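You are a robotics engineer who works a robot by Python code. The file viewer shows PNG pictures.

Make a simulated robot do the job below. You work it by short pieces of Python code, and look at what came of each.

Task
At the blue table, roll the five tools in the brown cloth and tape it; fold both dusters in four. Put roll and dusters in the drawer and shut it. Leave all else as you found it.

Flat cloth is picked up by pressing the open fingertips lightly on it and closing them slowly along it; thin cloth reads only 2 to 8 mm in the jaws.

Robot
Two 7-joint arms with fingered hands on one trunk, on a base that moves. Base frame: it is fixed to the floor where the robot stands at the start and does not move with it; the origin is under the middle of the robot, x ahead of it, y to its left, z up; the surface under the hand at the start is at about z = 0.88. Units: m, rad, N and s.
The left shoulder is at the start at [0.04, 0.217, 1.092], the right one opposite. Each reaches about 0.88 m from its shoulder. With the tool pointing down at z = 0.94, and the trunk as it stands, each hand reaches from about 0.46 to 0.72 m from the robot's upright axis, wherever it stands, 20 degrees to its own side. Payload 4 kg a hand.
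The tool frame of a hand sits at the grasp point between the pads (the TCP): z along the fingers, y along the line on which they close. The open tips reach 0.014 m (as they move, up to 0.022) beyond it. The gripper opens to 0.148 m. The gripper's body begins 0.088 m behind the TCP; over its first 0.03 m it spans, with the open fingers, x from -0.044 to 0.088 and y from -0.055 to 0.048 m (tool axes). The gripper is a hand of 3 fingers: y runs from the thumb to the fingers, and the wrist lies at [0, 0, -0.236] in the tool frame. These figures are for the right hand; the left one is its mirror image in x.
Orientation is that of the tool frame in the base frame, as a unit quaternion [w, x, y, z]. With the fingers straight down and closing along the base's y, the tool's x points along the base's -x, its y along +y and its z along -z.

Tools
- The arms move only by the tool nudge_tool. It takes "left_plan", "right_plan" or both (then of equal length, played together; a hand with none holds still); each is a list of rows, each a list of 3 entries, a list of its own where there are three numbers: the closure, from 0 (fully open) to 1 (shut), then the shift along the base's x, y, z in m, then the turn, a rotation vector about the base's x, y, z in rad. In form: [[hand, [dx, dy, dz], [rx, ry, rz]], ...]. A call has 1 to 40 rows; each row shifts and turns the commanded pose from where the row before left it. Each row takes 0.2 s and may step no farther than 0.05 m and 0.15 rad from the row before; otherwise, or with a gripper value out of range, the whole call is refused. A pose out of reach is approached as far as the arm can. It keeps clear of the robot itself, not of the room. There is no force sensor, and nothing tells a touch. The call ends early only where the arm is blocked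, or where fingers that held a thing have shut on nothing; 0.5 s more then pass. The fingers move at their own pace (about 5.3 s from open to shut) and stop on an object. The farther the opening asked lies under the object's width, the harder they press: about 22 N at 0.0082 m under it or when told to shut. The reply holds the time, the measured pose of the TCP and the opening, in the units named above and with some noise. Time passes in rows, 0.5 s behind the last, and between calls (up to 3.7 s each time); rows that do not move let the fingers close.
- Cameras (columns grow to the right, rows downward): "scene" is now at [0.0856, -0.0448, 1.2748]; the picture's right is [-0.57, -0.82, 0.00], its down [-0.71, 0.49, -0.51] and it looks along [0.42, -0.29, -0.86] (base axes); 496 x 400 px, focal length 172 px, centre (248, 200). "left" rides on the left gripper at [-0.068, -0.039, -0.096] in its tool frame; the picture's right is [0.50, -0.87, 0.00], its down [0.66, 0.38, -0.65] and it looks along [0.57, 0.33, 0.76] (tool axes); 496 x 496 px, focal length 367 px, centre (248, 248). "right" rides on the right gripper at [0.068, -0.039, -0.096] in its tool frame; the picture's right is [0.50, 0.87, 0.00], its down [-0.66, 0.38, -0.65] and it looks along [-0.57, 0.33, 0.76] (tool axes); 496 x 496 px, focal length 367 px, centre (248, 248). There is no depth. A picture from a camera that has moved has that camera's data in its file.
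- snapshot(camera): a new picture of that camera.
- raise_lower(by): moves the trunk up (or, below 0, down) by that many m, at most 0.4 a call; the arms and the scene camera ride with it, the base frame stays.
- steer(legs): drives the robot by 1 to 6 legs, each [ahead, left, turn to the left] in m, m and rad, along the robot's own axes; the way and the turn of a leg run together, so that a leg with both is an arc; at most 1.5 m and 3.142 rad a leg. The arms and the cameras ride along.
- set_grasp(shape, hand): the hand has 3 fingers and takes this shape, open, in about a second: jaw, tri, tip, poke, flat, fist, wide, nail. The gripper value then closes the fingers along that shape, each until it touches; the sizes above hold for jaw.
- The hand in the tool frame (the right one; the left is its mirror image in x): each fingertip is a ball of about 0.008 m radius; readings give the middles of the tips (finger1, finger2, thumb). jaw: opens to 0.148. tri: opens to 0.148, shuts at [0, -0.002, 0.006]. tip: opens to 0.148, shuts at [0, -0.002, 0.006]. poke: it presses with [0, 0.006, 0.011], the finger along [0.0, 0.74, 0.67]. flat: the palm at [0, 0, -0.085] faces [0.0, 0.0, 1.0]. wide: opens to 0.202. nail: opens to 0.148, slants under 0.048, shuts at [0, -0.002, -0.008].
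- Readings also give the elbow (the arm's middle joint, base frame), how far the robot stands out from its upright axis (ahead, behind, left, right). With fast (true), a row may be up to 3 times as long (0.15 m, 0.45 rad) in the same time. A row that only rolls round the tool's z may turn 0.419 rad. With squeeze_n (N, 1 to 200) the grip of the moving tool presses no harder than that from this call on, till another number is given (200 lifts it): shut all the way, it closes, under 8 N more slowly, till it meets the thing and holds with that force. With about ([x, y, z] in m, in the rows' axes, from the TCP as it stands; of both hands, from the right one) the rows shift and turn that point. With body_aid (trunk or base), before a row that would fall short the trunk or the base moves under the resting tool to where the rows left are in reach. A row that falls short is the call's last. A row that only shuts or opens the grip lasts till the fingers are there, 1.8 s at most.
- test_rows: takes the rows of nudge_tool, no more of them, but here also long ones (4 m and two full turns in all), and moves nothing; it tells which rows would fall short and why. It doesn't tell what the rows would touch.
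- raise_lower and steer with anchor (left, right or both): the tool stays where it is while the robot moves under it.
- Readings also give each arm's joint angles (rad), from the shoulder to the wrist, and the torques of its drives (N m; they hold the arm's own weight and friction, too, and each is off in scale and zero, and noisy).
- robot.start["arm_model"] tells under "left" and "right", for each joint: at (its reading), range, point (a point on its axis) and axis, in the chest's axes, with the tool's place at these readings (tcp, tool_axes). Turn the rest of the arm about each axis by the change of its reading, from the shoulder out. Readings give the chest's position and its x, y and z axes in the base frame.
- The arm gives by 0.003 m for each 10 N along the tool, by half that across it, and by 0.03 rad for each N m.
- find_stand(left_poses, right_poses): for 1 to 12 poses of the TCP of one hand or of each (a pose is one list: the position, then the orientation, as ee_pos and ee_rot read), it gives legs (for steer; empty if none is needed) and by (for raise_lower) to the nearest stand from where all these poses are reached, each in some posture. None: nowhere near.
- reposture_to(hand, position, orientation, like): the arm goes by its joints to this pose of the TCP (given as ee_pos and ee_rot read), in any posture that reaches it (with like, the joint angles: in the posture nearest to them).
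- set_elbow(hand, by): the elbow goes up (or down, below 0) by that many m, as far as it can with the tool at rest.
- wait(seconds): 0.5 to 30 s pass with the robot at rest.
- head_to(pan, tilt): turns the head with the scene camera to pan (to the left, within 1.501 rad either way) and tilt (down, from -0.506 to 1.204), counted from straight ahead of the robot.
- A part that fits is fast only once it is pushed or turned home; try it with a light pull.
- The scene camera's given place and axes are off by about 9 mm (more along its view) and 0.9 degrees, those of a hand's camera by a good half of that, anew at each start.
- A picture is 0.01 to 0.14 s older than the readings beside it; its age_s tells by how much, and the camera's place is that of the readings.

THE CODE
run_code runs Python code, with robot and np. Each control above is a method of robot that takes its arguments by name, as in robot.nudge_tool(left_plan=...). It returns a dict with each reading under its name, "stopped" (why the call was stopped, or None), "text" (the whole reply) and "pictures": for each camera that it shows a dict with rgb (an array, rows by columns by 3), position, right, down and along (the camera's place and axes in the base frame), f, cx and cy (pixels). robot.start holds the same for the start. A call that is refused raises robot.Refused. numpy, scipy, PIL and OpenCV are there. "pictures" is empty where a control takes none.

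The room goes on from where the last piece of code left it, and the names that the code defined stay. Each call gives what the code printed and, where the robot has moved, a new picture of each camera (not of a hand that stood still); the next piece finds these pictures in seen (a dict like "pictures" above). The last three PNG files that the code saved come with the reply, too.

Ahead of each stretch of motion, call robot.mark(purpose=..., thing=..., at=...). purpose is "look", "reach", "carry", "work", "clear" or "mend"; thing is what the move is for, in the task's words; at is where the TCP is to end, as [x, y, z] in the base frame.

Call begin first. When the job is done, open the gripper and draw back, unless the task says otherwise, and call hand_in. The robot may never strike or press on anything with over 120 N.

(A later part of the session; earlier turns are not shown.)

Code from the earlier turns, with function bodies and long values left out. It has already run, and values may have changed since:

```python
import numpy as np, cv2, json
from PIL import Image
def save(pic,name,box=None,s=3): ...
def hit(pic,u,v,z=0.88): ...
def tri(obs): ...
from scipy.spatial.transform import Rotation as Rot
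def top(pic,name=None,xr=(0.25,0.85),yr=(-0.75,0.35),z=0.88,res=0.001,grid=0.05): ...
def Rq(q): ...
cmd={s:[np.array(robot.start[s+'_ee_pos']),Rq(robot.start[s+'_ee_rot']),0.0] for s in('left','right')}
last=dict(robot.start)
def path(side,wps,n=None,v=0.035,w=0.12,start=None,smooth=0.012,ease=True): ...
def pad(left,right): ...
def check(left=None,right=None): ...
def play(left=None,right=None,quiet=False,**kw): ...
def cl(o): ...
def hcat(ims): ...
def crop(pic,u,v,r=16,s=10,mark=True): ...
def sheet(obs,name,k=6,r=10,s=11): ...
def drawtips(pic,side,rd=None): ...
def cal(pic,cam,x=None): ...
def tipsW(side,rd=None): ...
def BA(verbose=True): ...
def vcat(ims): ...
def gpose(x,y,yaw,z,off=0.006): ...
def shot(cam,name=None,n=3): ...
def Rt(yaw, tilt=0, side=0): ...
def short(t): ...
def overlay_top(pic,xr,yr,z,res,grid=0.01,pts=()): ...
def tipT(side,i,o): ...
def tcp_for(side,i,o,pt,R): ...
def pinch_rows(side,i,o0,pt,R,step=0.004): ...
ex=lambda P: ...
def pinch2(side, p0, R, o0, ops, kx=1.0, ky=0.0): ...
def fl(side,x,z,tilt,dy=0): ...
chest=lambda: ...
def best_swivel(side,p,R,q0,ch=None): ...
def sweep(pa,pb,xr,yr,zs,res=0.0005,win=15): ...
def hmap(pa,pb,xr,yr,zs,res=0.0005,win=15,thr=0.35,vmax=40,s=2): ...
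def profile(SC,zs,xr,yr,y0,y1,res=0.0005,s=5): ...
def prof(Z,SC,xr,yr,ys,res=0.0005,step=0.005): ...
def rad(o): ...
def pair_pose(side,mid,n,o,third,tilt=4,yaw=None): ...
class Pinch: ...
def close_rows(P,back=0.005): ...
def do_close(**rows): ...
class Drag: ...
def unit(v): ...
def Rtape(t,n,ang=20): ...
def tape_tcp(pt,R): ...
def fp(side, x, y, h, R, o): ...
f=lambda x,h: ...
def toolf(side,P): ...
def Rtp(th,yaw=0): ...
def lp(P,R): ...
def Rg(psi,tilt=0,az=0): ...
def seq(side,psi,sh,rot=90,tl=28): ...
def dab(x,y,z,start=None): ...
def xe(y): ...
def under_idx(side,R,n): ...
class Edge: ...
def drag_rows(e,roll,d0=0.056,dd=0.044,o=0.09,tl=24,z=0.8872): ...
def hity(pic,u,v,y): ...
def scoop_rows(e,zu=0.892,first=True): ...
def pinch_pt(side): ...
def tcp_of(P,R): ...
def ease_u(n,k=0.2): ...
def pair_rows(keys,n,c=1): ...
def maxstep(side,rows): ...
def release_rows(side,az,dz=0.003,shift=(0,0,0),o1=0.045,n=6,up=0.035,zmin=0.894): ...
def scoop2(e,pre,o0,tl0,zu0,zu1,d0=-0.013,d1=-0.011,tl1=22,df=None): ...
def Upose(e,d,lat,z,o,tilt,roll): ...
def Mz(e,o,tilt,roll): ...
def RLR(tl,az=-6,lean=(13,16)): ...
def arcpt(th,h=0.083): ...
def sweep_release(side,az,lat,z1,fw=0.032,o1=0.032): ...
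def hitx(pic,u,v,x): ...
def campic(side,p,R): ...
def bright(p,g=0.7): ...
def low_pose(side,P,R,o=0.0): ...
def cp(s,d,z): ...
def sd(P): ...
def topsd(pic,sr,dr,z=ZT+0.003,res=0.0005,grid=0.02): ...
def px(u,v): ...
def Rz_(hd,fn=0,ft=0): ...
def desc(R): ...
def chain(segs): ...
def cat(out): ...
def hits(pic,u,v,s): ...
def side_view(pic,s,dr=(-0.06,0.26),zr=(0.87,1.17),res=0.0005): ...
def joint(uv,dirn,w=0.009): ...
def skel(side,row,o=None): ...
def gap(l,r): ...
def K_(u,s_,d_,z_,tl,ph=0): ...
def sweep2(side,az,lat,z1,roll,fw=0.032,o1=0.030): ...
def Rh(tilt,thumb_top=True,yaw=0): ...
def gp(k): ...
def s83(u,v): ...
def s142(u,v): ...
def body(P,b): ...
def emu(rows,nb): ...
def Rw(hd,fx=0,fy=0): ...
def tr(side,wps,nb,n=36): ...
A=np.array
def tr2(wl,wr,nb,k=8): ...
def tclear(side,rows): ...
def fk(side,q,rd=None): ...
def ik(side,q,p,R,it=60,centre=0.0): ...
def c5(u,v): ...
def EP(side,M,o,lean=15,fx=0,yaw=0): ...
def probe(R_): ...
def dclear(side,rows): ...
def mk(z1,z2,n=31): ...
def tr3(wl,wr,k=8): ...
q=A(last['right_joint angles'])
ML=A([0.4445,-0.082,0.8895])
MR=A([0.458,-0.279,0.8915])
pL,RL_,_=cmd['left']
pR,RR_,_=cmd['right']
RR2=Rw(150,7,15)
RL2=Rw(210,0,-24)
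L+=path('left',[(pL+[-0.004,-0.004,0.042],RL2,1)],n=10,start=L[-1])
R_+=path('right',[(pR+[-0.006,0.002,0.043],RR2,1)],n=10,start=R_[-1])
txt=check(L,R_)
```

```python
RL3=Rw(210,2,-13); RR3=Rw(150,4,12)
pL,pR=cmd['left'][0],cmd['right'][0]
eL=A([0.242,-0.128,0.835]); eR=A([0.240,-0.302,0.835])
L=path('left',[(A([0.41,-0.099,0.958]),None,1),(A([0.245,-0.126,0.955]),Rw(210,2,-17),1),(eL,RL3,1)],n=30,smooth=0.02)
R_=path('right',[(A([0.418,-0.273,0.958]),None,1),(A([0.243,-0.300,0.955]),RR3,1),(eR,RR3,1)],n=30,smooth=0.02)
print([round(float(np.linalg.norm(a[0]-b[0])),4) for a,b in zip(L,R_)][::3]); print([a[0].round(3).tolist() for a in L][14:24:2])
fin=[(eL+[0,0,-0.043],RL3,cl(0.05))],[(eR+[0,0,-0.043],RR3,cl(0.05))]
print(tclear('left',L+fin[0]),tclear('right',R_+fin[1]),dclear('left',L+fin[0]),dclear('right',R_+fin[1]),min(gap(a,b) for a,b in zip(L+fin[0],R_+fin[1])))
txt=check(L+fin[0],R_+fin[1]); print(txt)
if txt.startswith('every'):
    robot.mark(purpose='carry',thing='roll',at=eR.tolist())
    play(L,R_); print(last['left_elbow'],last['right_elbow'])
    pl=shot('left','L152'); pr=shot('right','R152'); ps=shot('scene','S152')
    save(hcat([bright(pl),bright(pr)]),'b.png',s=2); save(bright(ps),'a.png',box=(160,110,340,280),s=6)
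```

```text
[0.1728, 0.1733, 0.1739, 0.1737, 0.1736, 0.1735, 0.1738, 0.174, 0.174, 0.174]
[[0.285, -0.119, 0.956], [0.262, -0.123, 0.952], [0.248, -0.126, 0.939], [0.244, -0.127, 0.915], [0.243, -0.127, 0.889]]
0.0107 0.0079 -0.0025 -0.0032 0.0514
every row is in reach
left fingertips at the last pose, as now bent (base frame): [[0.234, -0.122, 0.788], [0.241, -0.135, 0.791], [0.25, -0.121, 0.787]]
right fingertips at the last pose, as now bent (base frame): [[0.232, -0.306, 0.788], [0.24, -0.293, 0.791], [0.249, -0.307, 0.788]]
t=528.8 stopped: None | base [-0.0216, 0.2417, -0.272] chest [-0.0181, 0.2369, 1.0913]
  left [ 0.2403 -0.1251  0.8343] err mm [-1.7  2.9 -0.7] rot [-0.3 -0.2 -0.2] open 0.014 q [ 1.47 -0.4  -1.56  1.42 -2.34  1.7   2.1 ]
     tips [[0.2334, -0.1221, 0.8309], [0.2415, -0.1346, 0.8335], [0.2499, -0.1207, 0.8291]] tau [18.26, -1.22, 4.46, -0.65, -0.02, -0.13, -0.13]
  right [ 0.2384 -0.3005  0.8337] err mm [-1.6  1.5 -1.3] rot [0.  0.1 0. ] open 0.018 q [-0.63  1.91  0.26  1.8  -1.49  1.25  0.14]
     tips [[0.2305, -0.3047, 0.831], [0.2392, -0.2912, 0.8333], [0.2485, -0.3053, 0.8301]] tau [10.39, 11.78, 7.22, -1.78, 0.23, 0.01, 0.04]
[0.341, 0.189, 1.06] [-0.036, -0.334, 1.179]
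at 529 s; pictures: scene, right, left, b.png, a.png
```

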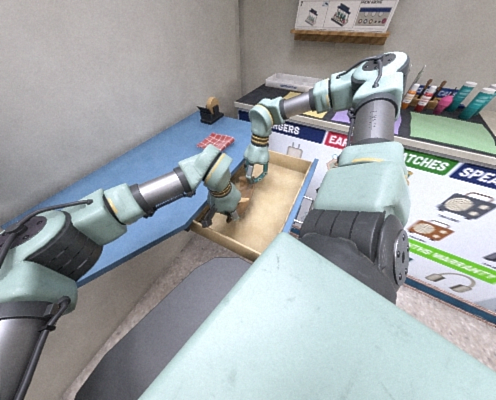

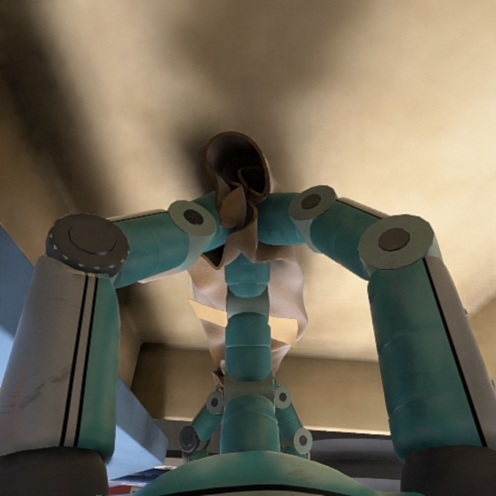

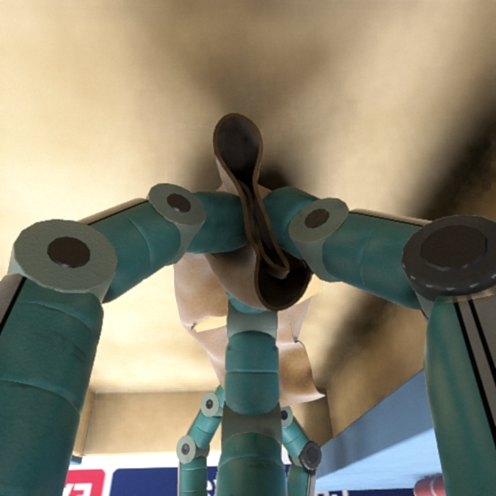

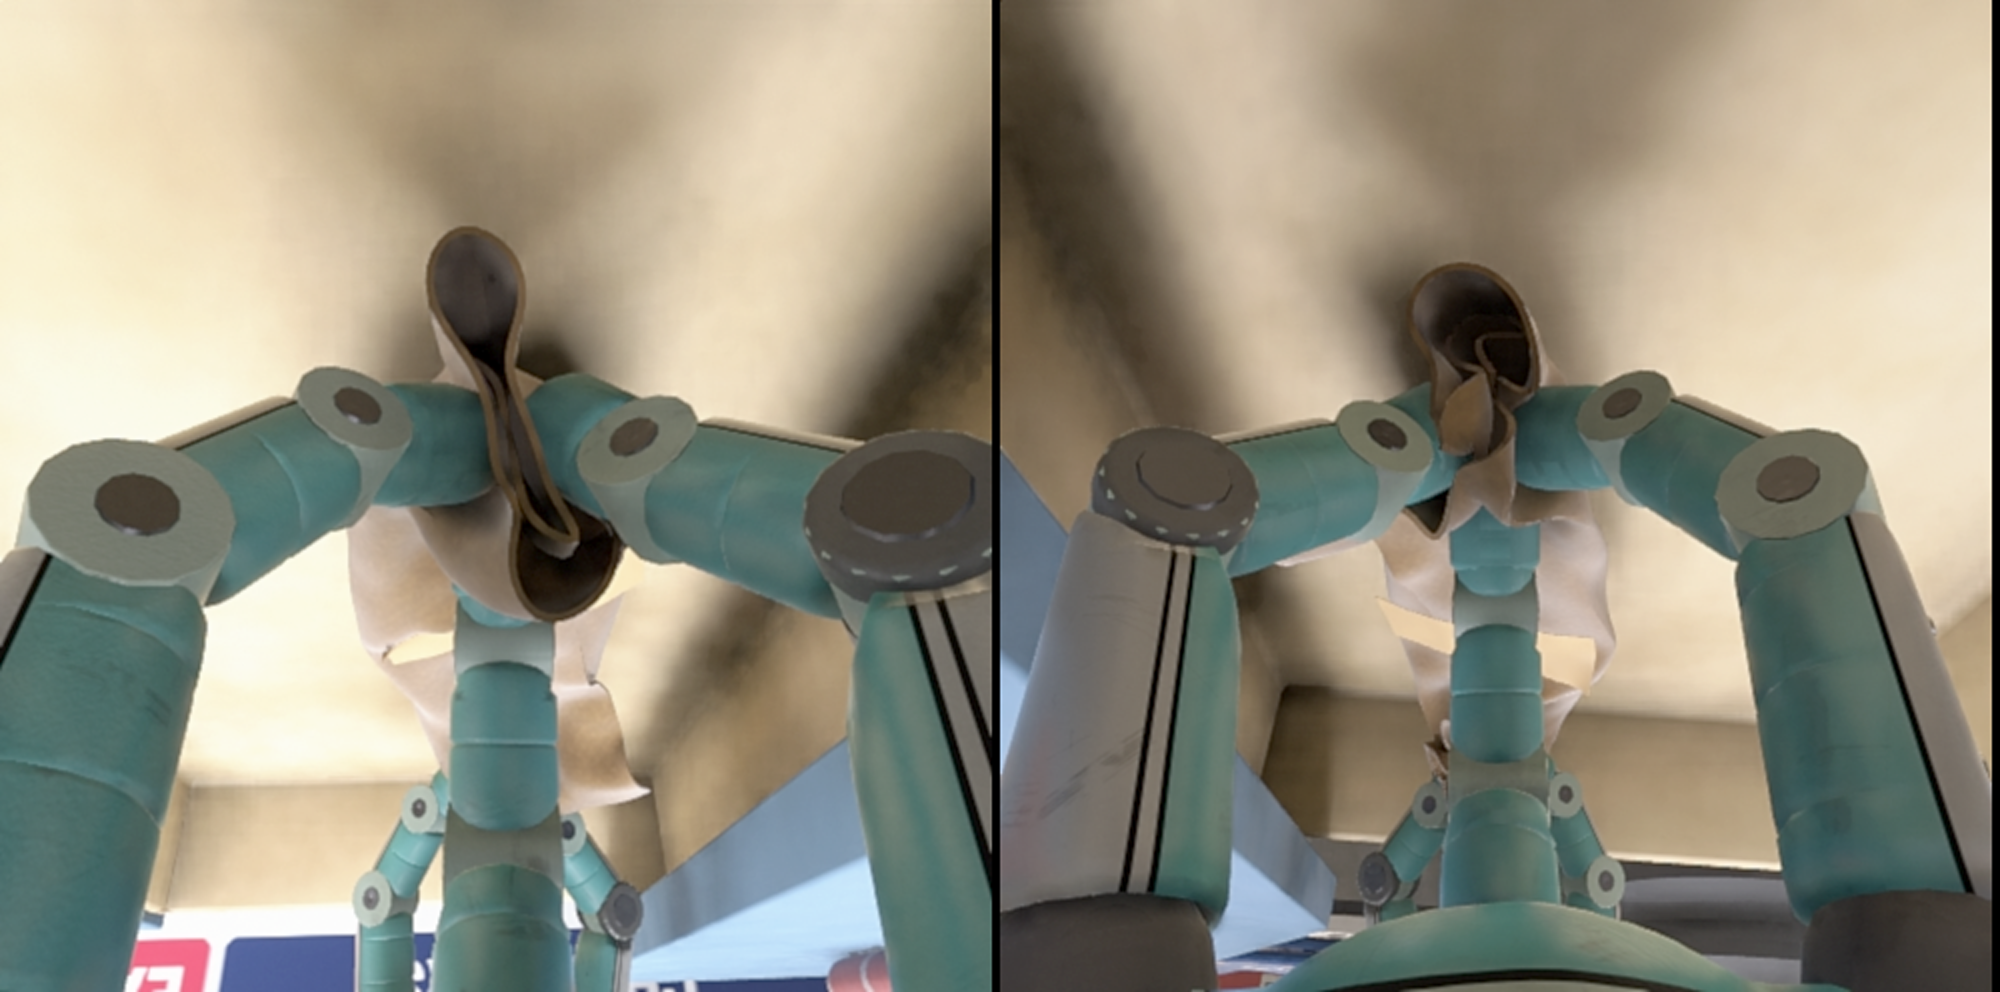

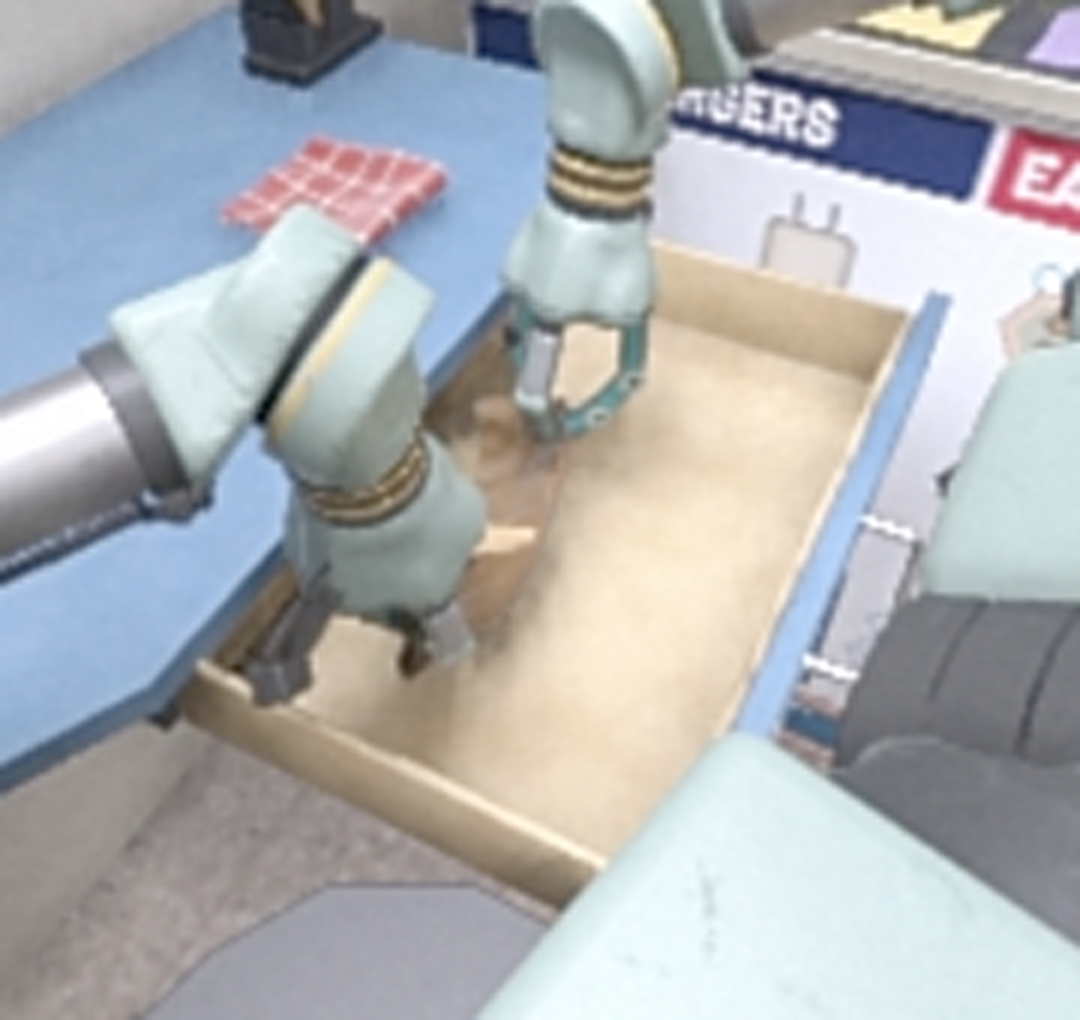

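```python
print('RF floor',tri([(pl,93.5,393),(ps,306,173.3)]))
print('RF top',tri([(pl,83,455),(ps,311,162)]))
for z in (0.772,0.776,0.78): print(z,'RF',hit(pl,93.5,393,z).round(3),'RB',hit(pl,325,390,z).round(3),'LB',hit(pr,141,343,z).round(3),'L',hit(pr,375,361,z).round(3))
print('left wall top',[hity(pr,u,v,-0.045).round(3).tolist() for u,v in((170,418),(375,430))])
save(hcat([bright(pl)[330:496,40:400],bright(pr)[300:466,100:460]]),'a.png',s=2.7)
```

```text
RF floor (array([ 0.0566, -0.4966,  0.7795]), [[2.7, 2.8], [0.4, 0.9]])
RF top (array([ 0.054 , -0.5029,  0.8425]), [[0.7, 0.7], [0.1, 0.2]])
0.772 RF [ 0.047 -0.511  0.772] RB [ 0.343 -0.532  0.772] LB [ 0.354 -0.04   0.772] L [ 0.11  -0.027  0.772]
0.776 RF [ 0.052 -0.497  0.776] RB [ 0.34  -0.517  0.776] LB [ 0.351 -0.05   0.776] L [ 0.113 -0.038  0.776]
0.78 RF [ 0.058 -0.483  0.78 ] RB [ 0.337 -0.502  0.78 ] LB [ 0.347 -0.06   0.78 ] L [ 0.117 -0.048  0.78 ]
left wall top [[0.309, -0.045, 0.843], [0.125, -0.045, 0.842]]
at 529 s; pictures: a.png
```

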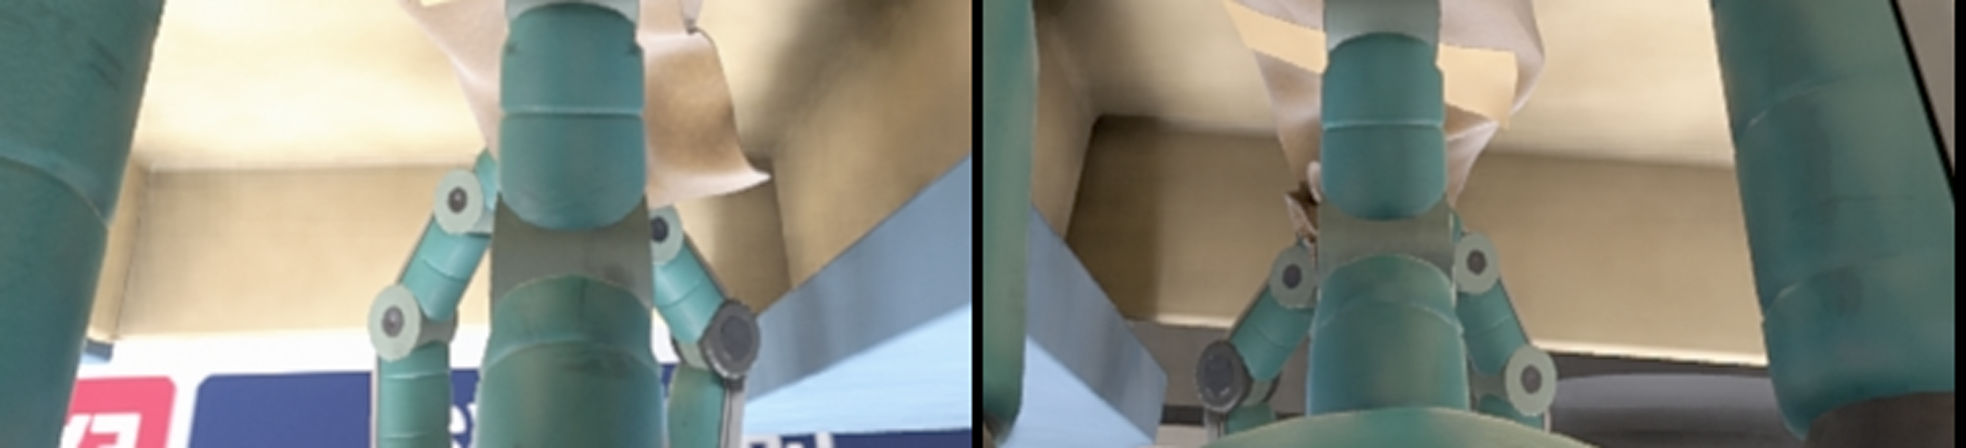

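```python
ZF=0.778
fL=A([0.246,-0.125,0.799]); fR=A([0.244,-0.307,0.7995])
L=path('left',[(fL,RL3,1)],n=8); R_=path('right',[(fR,RR3,1)],n=8)
nlow=len(L)
for o in (0.018,0.026,0.034,0.04,0.04):
    L.append((fL+[0,0.002,0.002],RL3,cl(o))); R_.append((fR+[0,-0.002,0.002],RR3,cl(o)))
L+=path('left',[(fL+[-0.008,0.004,0.04],RL3,cl(0.04)),(fL+[-0.012,0.012,0.12],RL3,cl(0.04))],n=12,start=L[-1])
R_+=path('right',[(fR+[-0.008,-0.004,0.04],RR3,cl(0.04)),(fR+[-0.012,-0.016,0.12],RR3,cl(0.04))],n=12,start=R_[-1])
print(tclear('left',L),tclear('right',R_),dclear('left',L),dclear('right',R_))
txt=check(L,R_); print(txt)
if txt.startswith('every'):
    robot.mark(purpose='carry',thing='roll',at=fR.tolist())
    play(L[:nlow],R_[:nlow],quiet=True)
    robot.mark(purpose='clear',thing='roll',at=R_[-1][0].tolist())
    if not last['stopped']: play(L[nlow:],R_[nlow:])
    pl=shot('left','L153'); pr=shot('right','R153'); ps=shot('scene','S153')
    save(hcat([bright(pl),bright(pr)]),'b.png',s=2); save(bright(ps),'a.png',box=(160,110,340,280),s=6)
    Image.fromarray(np.vstack([bright(top(q_,None,xr=(0.17,0.33),yr=(-0.38,-0.04),z=ZF+0.01,res=0.0004,grid=0.02)) for q_ in (pl,pr)])).save('c.png')
```

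```text
0.0057 0.0022 0.0072 0.0071
every row is in reach
left fingertips at the last pose, as now bent (base frame): [[0.226, -0.107, 0.915], [0.233, -0.12, 0.918], [0.242, -0.106, 0.914]]
right fingertips at the last pose, as now bent (base frame): [[0.224, -0.327, 0.915], [0.232, -0.314, 0.919], [0.241, -0.328, 0.915]]
t=536.6 stopped: None | base [-0.0216, 0.2417, -0.272] chest [-0.0182, 0.237, 1.0914]
  left [ 0.2325 -0.1103  0.9188] err mm [-1.5  2.7 -0.2] rot [-0.3 -0.2 -0.2] open 0.0392 q [ 1.64 -0.38 -1.44  1.5  -2.24  1.81  2.1 ]
     tips [[0.2092, -0.0977, 0.9082], [0.2328, -0.1389, 0.9196], [0.257, -0.0976, 0.911]] tau [18.08, 0.67, 5.07, -1.6, -0.14, -0.13, -0.01]
  right [ 0.2316 -0.3229  0.9183] err mm [-0.4  0.1 -1.2] rot [0.  0.1 0. ] open 0.0403 q [-0.36  1.94  0.19  1.73 -1.48  1.52 -0.03]
     tips [[0.2082, -0.3355, 0.9077], [0.2315, -0.2937, 0.9184], [0.257, -0.3349, 0.9117]] tau [9.3, 14.67, 7.62, -2.6, 0.45, 0.08, 0.0]
at 537 s; pictures: scene, right, left, b.png, a.png, c.png
```

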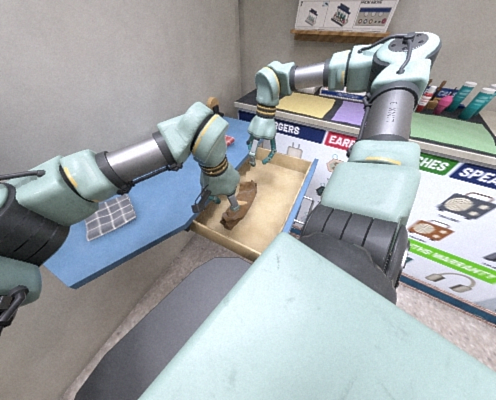

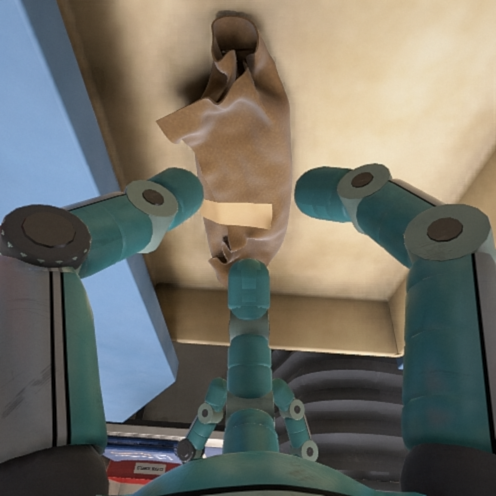

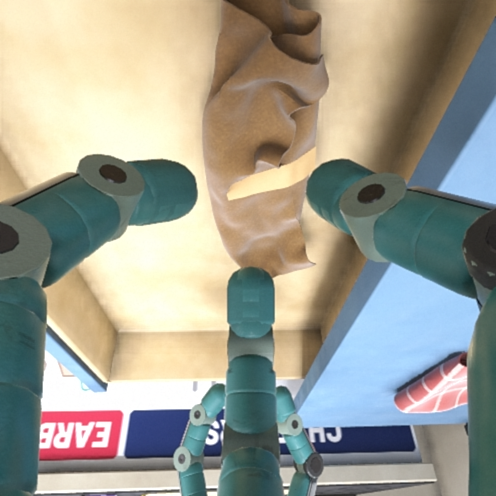

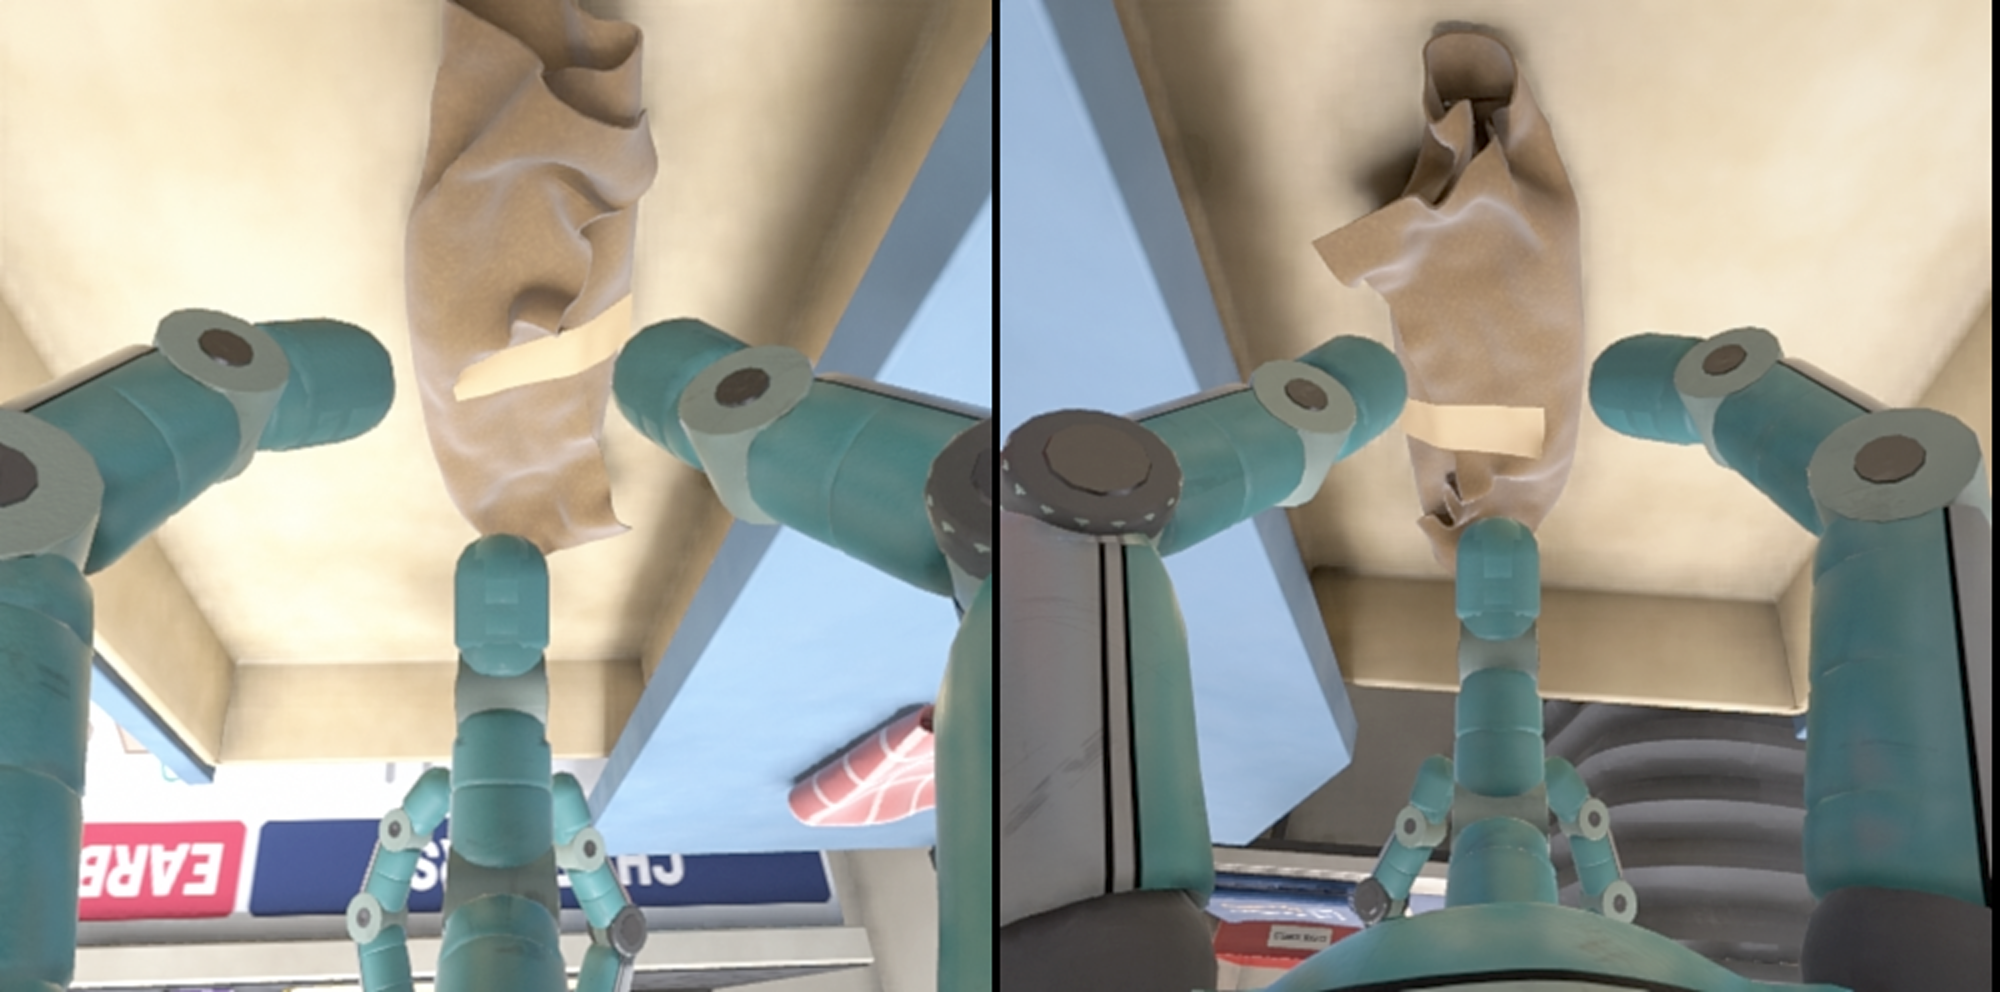

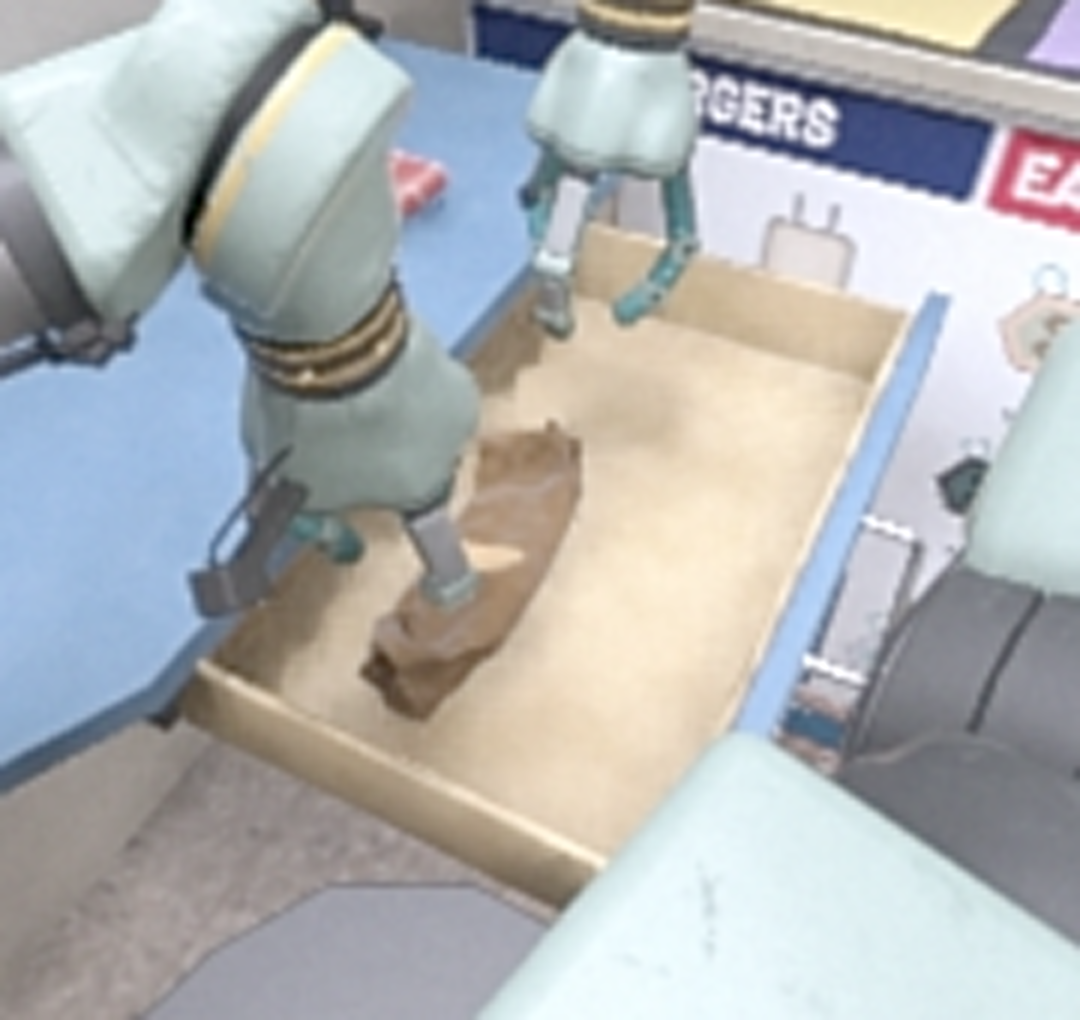

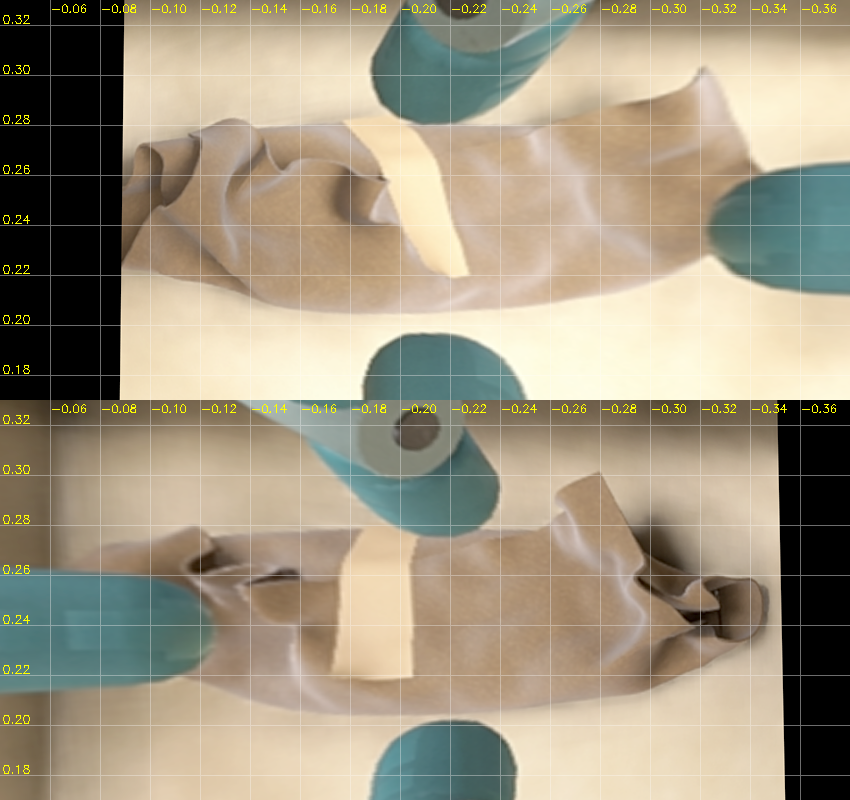

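```python
def SP(az,Pn,o,tilt,roll=0):
    """right hand, thumb on the far side; Pn = middle between the two near fingertips"""
    nn=A([np.cos(np.radians(az)),np.sin(np.radians(az)),0])
    R=Rot.from_rotvec(nn*np.radians(roll)).as_matrix()@Rg(90+az,tilt,az); m=(tipT('right',0,o)+tipT('right',1,o))/2
    return (A(Pn)-R@m,R,cl(o))
def tipsR(r_): return [(r_[0]+r_[1]@tipT('right',i,0.148*(1-r_[2]))).round(4).tolist() for i in range(3)]
hv=SP(-5,[0.386,-0.396,0.928],0.05,8); print(tipsR(hv))
R_=path('right',[(A([0.27,-0.35,0.955]),Rw(158,5,8),cl(0.05)),(hv[0]+[-0.02,0.005,0.02],hv[1],cl(0.05)),hv],n=24,smooth=0.02)
L=path('left',[(A([0.27,-0.05,1.0]),Rw(210,2,-13),cl(0.04)),(A([0.46,0.34,1.0]),Rw(210,0,-15),cl(0.04))],n=24,smooth=0.03)
print(tclear('left',L),tclear('right',R_),min(gap(a,b) for a,b in zip(L,R_)),maxstep('left',L))
txt=check(L,R_); print(txt)
if txt.startswith('every'):
    robot.mark(purpose='reach',thing='red duster',at=hv[0].tolist())
    play(L,R_); print(last['left_elbow'],last['stands out'])
    pr=shot('right','R154'); ps=shot('scene','S154')
    save(bright(pr),'b.png',s=2); save(bright(ps),'a.png',box=(160,110,340,280),s=6)
    Image.fromarray(hcat([bright(top(q_,None,xr=(0.36,0.56),yr=(-0.50,-0.30),z=0.888,res=0.0004,grid=0.02)) for q_ in (pr,gp('R87'),gp('S147'))])).save('c.png')
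```

```text
[[0.3835, -0.4245, 0.928], [0.3885, -0.3675, 0.928], [0.4348, -0.4003, 0.9349]]
0.0517 0.0406 0.0931 (np.float64(0.028), np.float64(0.003))
every row is in reach
left fingertips at the last pose, as now bent (base frame): [[0.435, 0.354, 0.99], [0.459, 0.314, 1.001], [0.483, 0.354, 0.99]]
right fingertips at the last pose, as now bent (base frame): [[0.386, -0.42, 0.928], [0.39, -0.372, 0.927], [0.429, -0.399, 0.933]]
t=542.4 stopped: None | base [-0.0216, 0.2417, -0.272] chest [-0.0167, 0.2397, 1.0921]
  left [0.4592 0.3418 0.9998] err mm [-0.8  1.8 -0.2] rot [-0.2  0.  -0.1] open 0.0392 q [ 1.72  0.97 -1.3   2.   -1.92  1.99  1.23]
     tips [[0.4356, 0.3541, 0.9896], [0.4595, 0.3133, 1.0016], [0.4834, 0.3541, 0.9906]] tau [16.07, -1.95, 3.8, -2.55, -0.1, -0.18, 0.0]
  right [ 0.4008 -0.3965  0.9357] err mm [-0.6  0.9 -0.5] rot [ 0.1  0.3 -0. ] open 0.0504 q [-0.95  2.34  0.5   1.08 -1.26  1.39 -0.64]
     tips [[0.3829, -0.4239, 0.9272], [0.3872, -0.3668, 0.9274], [0.4337, -0.399, 0.9343]] tau [17.29, 7.42, 5.35, -4.85, 0.14, -0.06, 0.03]
[0.369, 0.655, 1.136] [0.64, 0.28, 0.57, 0.59]
at 542 s; pictures: scene, right, left, b.png, a.png, c.png
```

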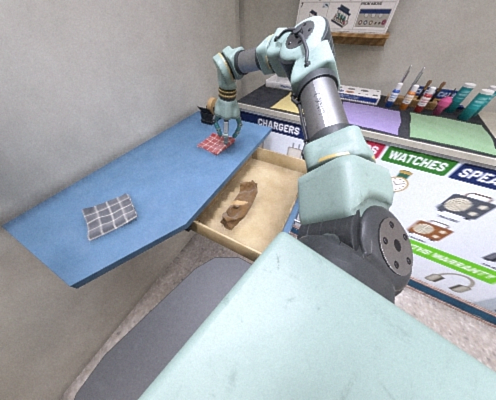

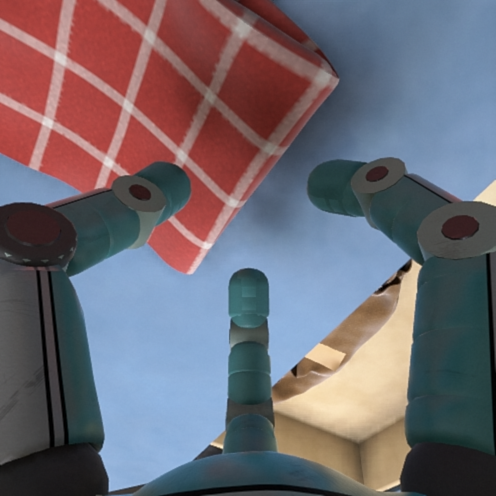

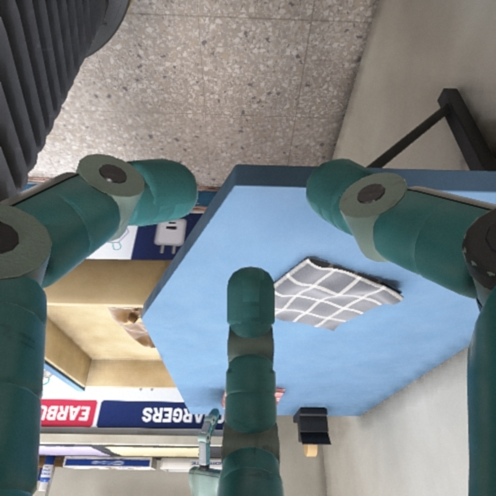

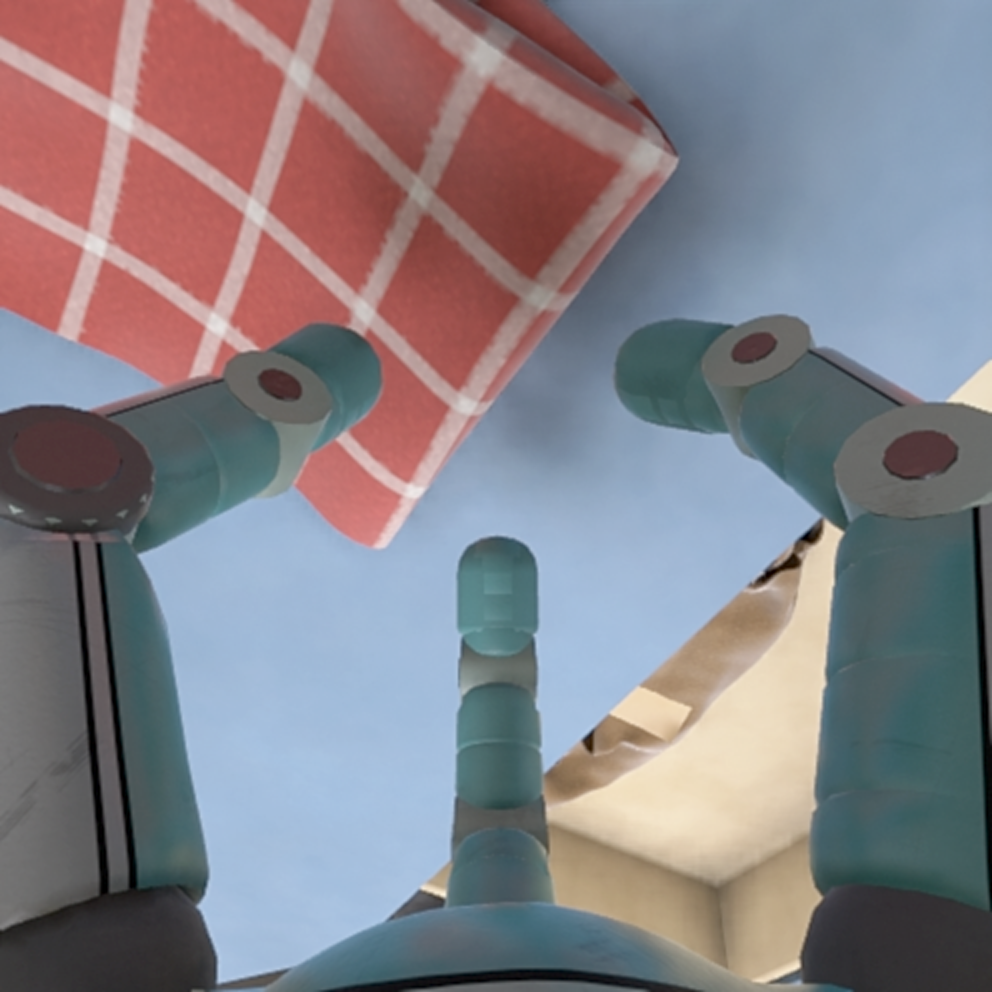

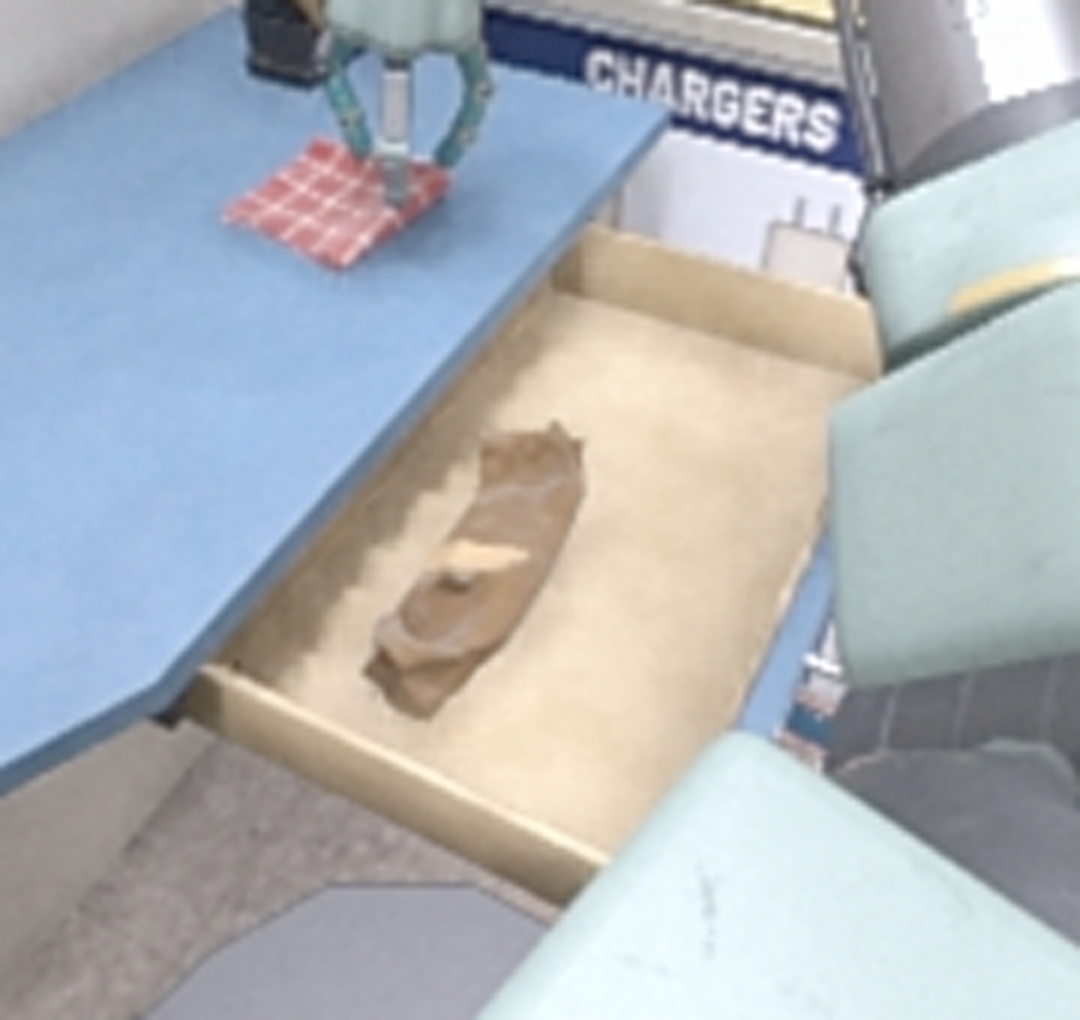

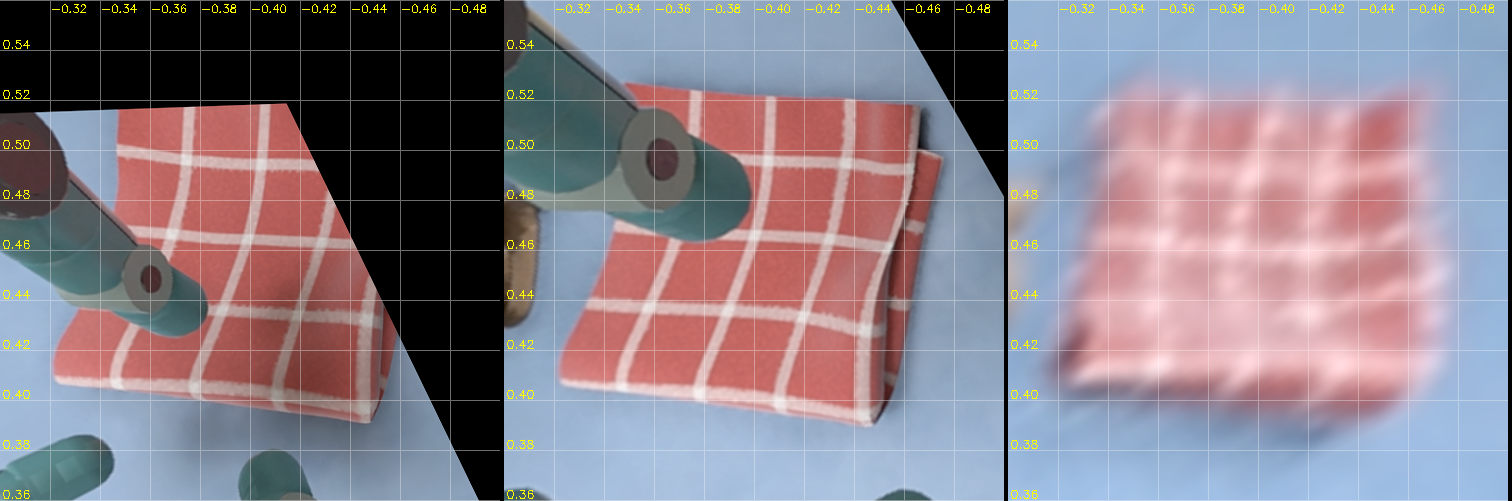

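```python
R87=gp('R87');L87=gp('L87');L149=gp('L149')
obs={'x1':((270,148),(259,191)),'x2':((233,202),(234,219)),'x3':((206,245),(214,243)),'c1':((211,97),(224,162)),'c2':((181,154),(203,190)),'d1':((149,35),(189,127)),'d2':((128,106),(173,160))}
for k,(a,b) in obs.items(): print(k,tri([(pr,*a),(R87,*b)]))
save(bright(L149),'a1.png',box=(200,290,350,370),s=8)
save(bright(L87),'a2.png',box=(260,200,470,350),s=5)
save(bright(gp('R150')),'a3.png',box=(180,0,496,110),s=3)
```

```text
x1 (array([ 0.4035, -0.4154,  0.8991]), [[0.5, -0.4], [-0.3, 0.2]])
x2 (array([ 0.4064, -0.3838,  0.8973]), [[0.3, -0.4], [-0.2, 0.2]])
x3 (array([ 0.4083, -0.3533,  0.8955]), [[0.3, -0.9], [-0.2, 0.5]])
c1 (array([ 0.4336, -0.4195,  0.8906]), [[-0.4, 0.3], [0.2, -0.2]])
c2 (array([ 0.4365, -0.3907,  0.8897]), [[0.5, -0.7], [-0.3, 0.4]])
d1 (array([ 0.4645, -0.4279,  0.8849]), [[-0.3, 0.3], [0.2, -0.2]])
d2 (array([ 0.4648, -0.3989,  0.8852]), [[1.6, -2.2], [-1.0, 1.3]])
at 542 s; pictures: a1.png, a2.png, a3.png
```

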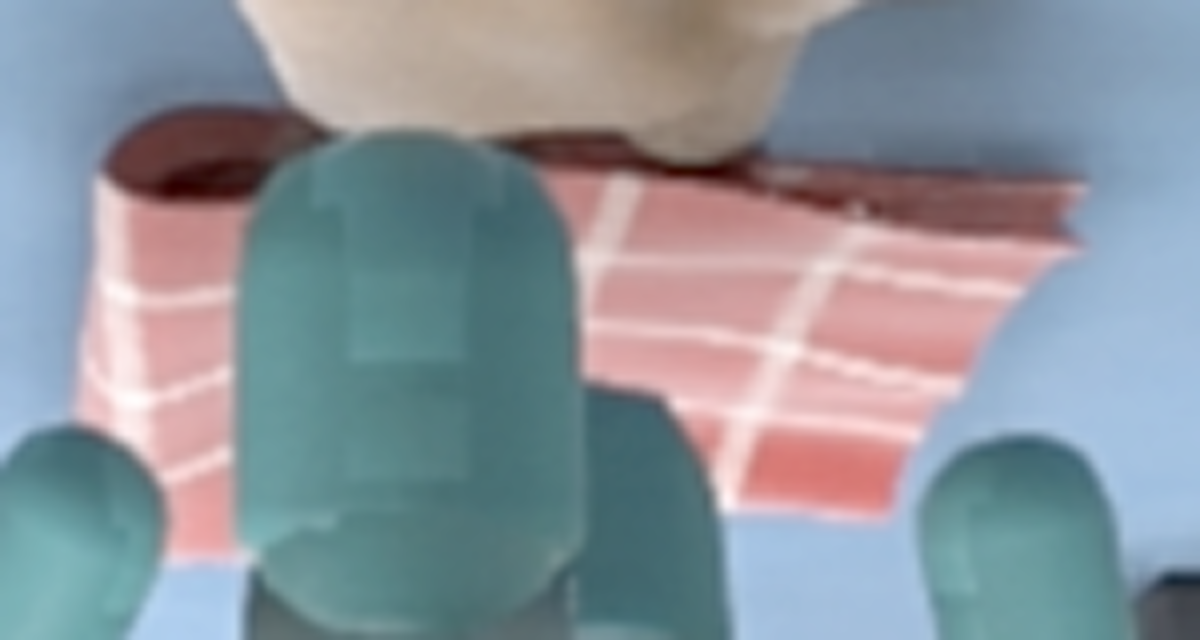

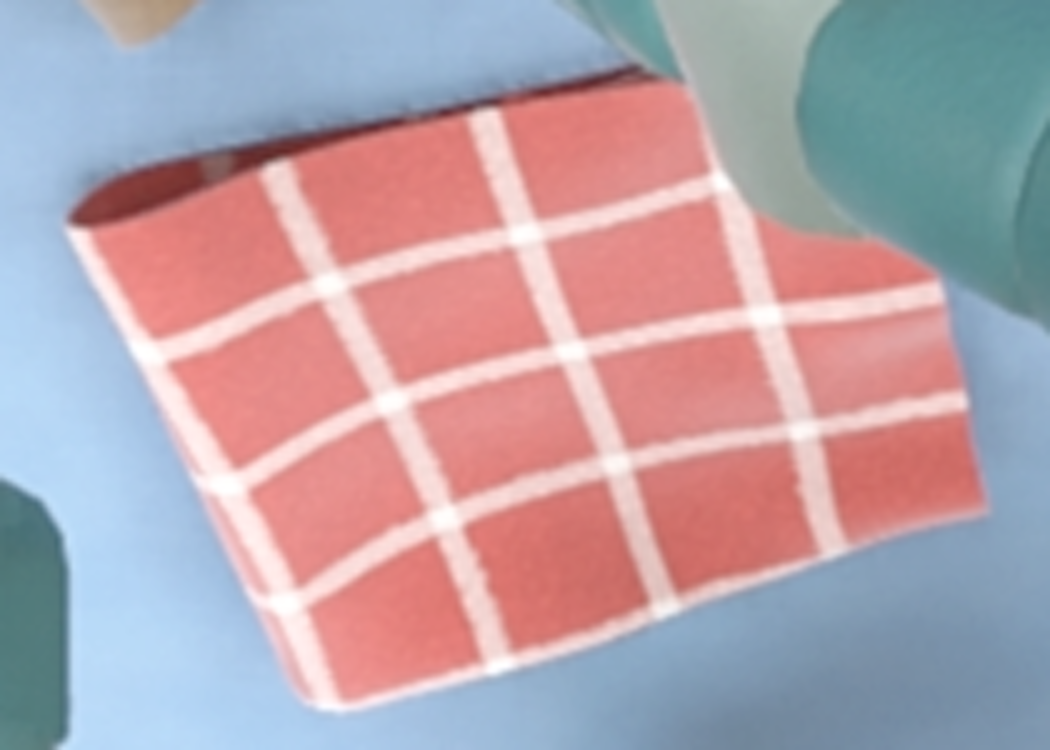

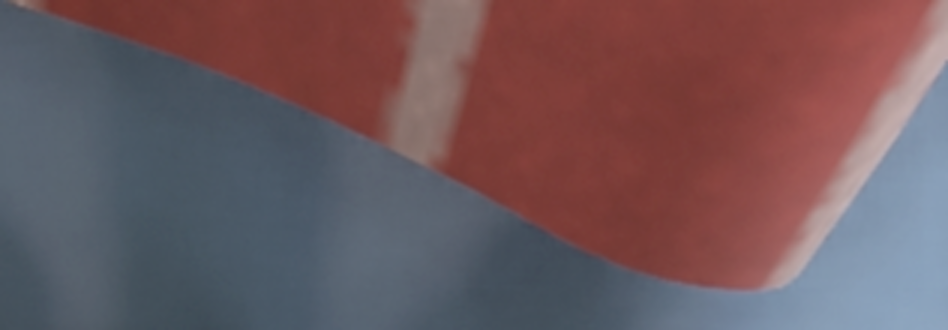

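```python
def ST(az,Pt,o,dz):
    """pose by the thumb tip Pt; the near fingertips lie dz lower"""
    tilt=np.degrees(np.arcsin(min(0.45,dz/(1.5*rad(o))))); R=Rg(90+az,tilt,az)
    return (A(Pt)-R@tipT('right',2,o),R,cl(o))
azr=-6; Pt=A([0.4365,-0.394,0.8928])
R_=path('right',[ST(azr,Pt+[0,0,0.015],0.048,0.0035),ST(azr,Pt,0.048,0.0035)],n=7,smooth=0.003)
for o in (0.044,0.040,0.036,0.032,0.028,0.024): R_.append(ST(azr,Pt,o,0.0035))
for r_ in (R_[6],R_[-1]): print(tipsR(r_))
txt=check(None,R_); print(txt)
if txt.startswith('every'):
    robot.mark(purpose='reach',thing='red duster',at=R_[-1][0].tolist())
    play(None,R_,squeeze_n=15)
    pr=shot('right','R155'); ps=shot('scene','S155')
    save(bright(pr),'b.png',s=2); save(bright(ps),'a.png',box=(180,110,260,170),s=12)
```

```text
[[0.386, -0.4166, 0.8893], [0.3918, -0.3614, 0.8893], [0.4365, -0.394, 0.8928]]
[[0.4051, -0.4081, 0.8893], [0.4087, -0.3737, 0.8893], [0.4365, -0.394, 0.8928]]
every row is in reach
right fingertips at the last pose, as now bent (base frame): [[0.397, -0.419, 0.888], [0.402, -0.361, 0.888], [0.449, -0.395, 0.893]]
t=545.5 stopped: None | base [-0.0216, 0.2417, -0.272] chest [-0.0166, 0.2398, 1.0913]
  left [0.459  0.3416 0.9997] err mm [-1.   1.6 -0.3] rot [-0.2  0.  -0.1] open 0.0392 q [ 1.72  0.97 -1.3   2.   -1.92  1.99  1.23]
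     tips [[0.4354, 0.3539, 0.9895], [0.4593, 0.3131, 1.0015], [0.4832, 0.3539, 0.9905]] tau [16.9, -1.39, 4.46, -2.58, 0.17, -0.22, 0.02]
  right [ 0.4154 -0.3911  0.8955] err mm [-0.6  0.8 -0.9] rot [ 0.  0. -0.] open 0.0166 q [-1.06  2.36  0.54  1.03 -1.25  1.34 -0.6 ]
     tips [[0.4089, -0.3993, 0.8922], [0.4114, -0.3821, 0.8916], [0.4287, -0.3929, 0.8926]] tau [18.02, 5.6, 5.26, -4.41, 0.09, -0.13, 0.06]
at 545 s; pictures: scene, right, b.png, a.png
```

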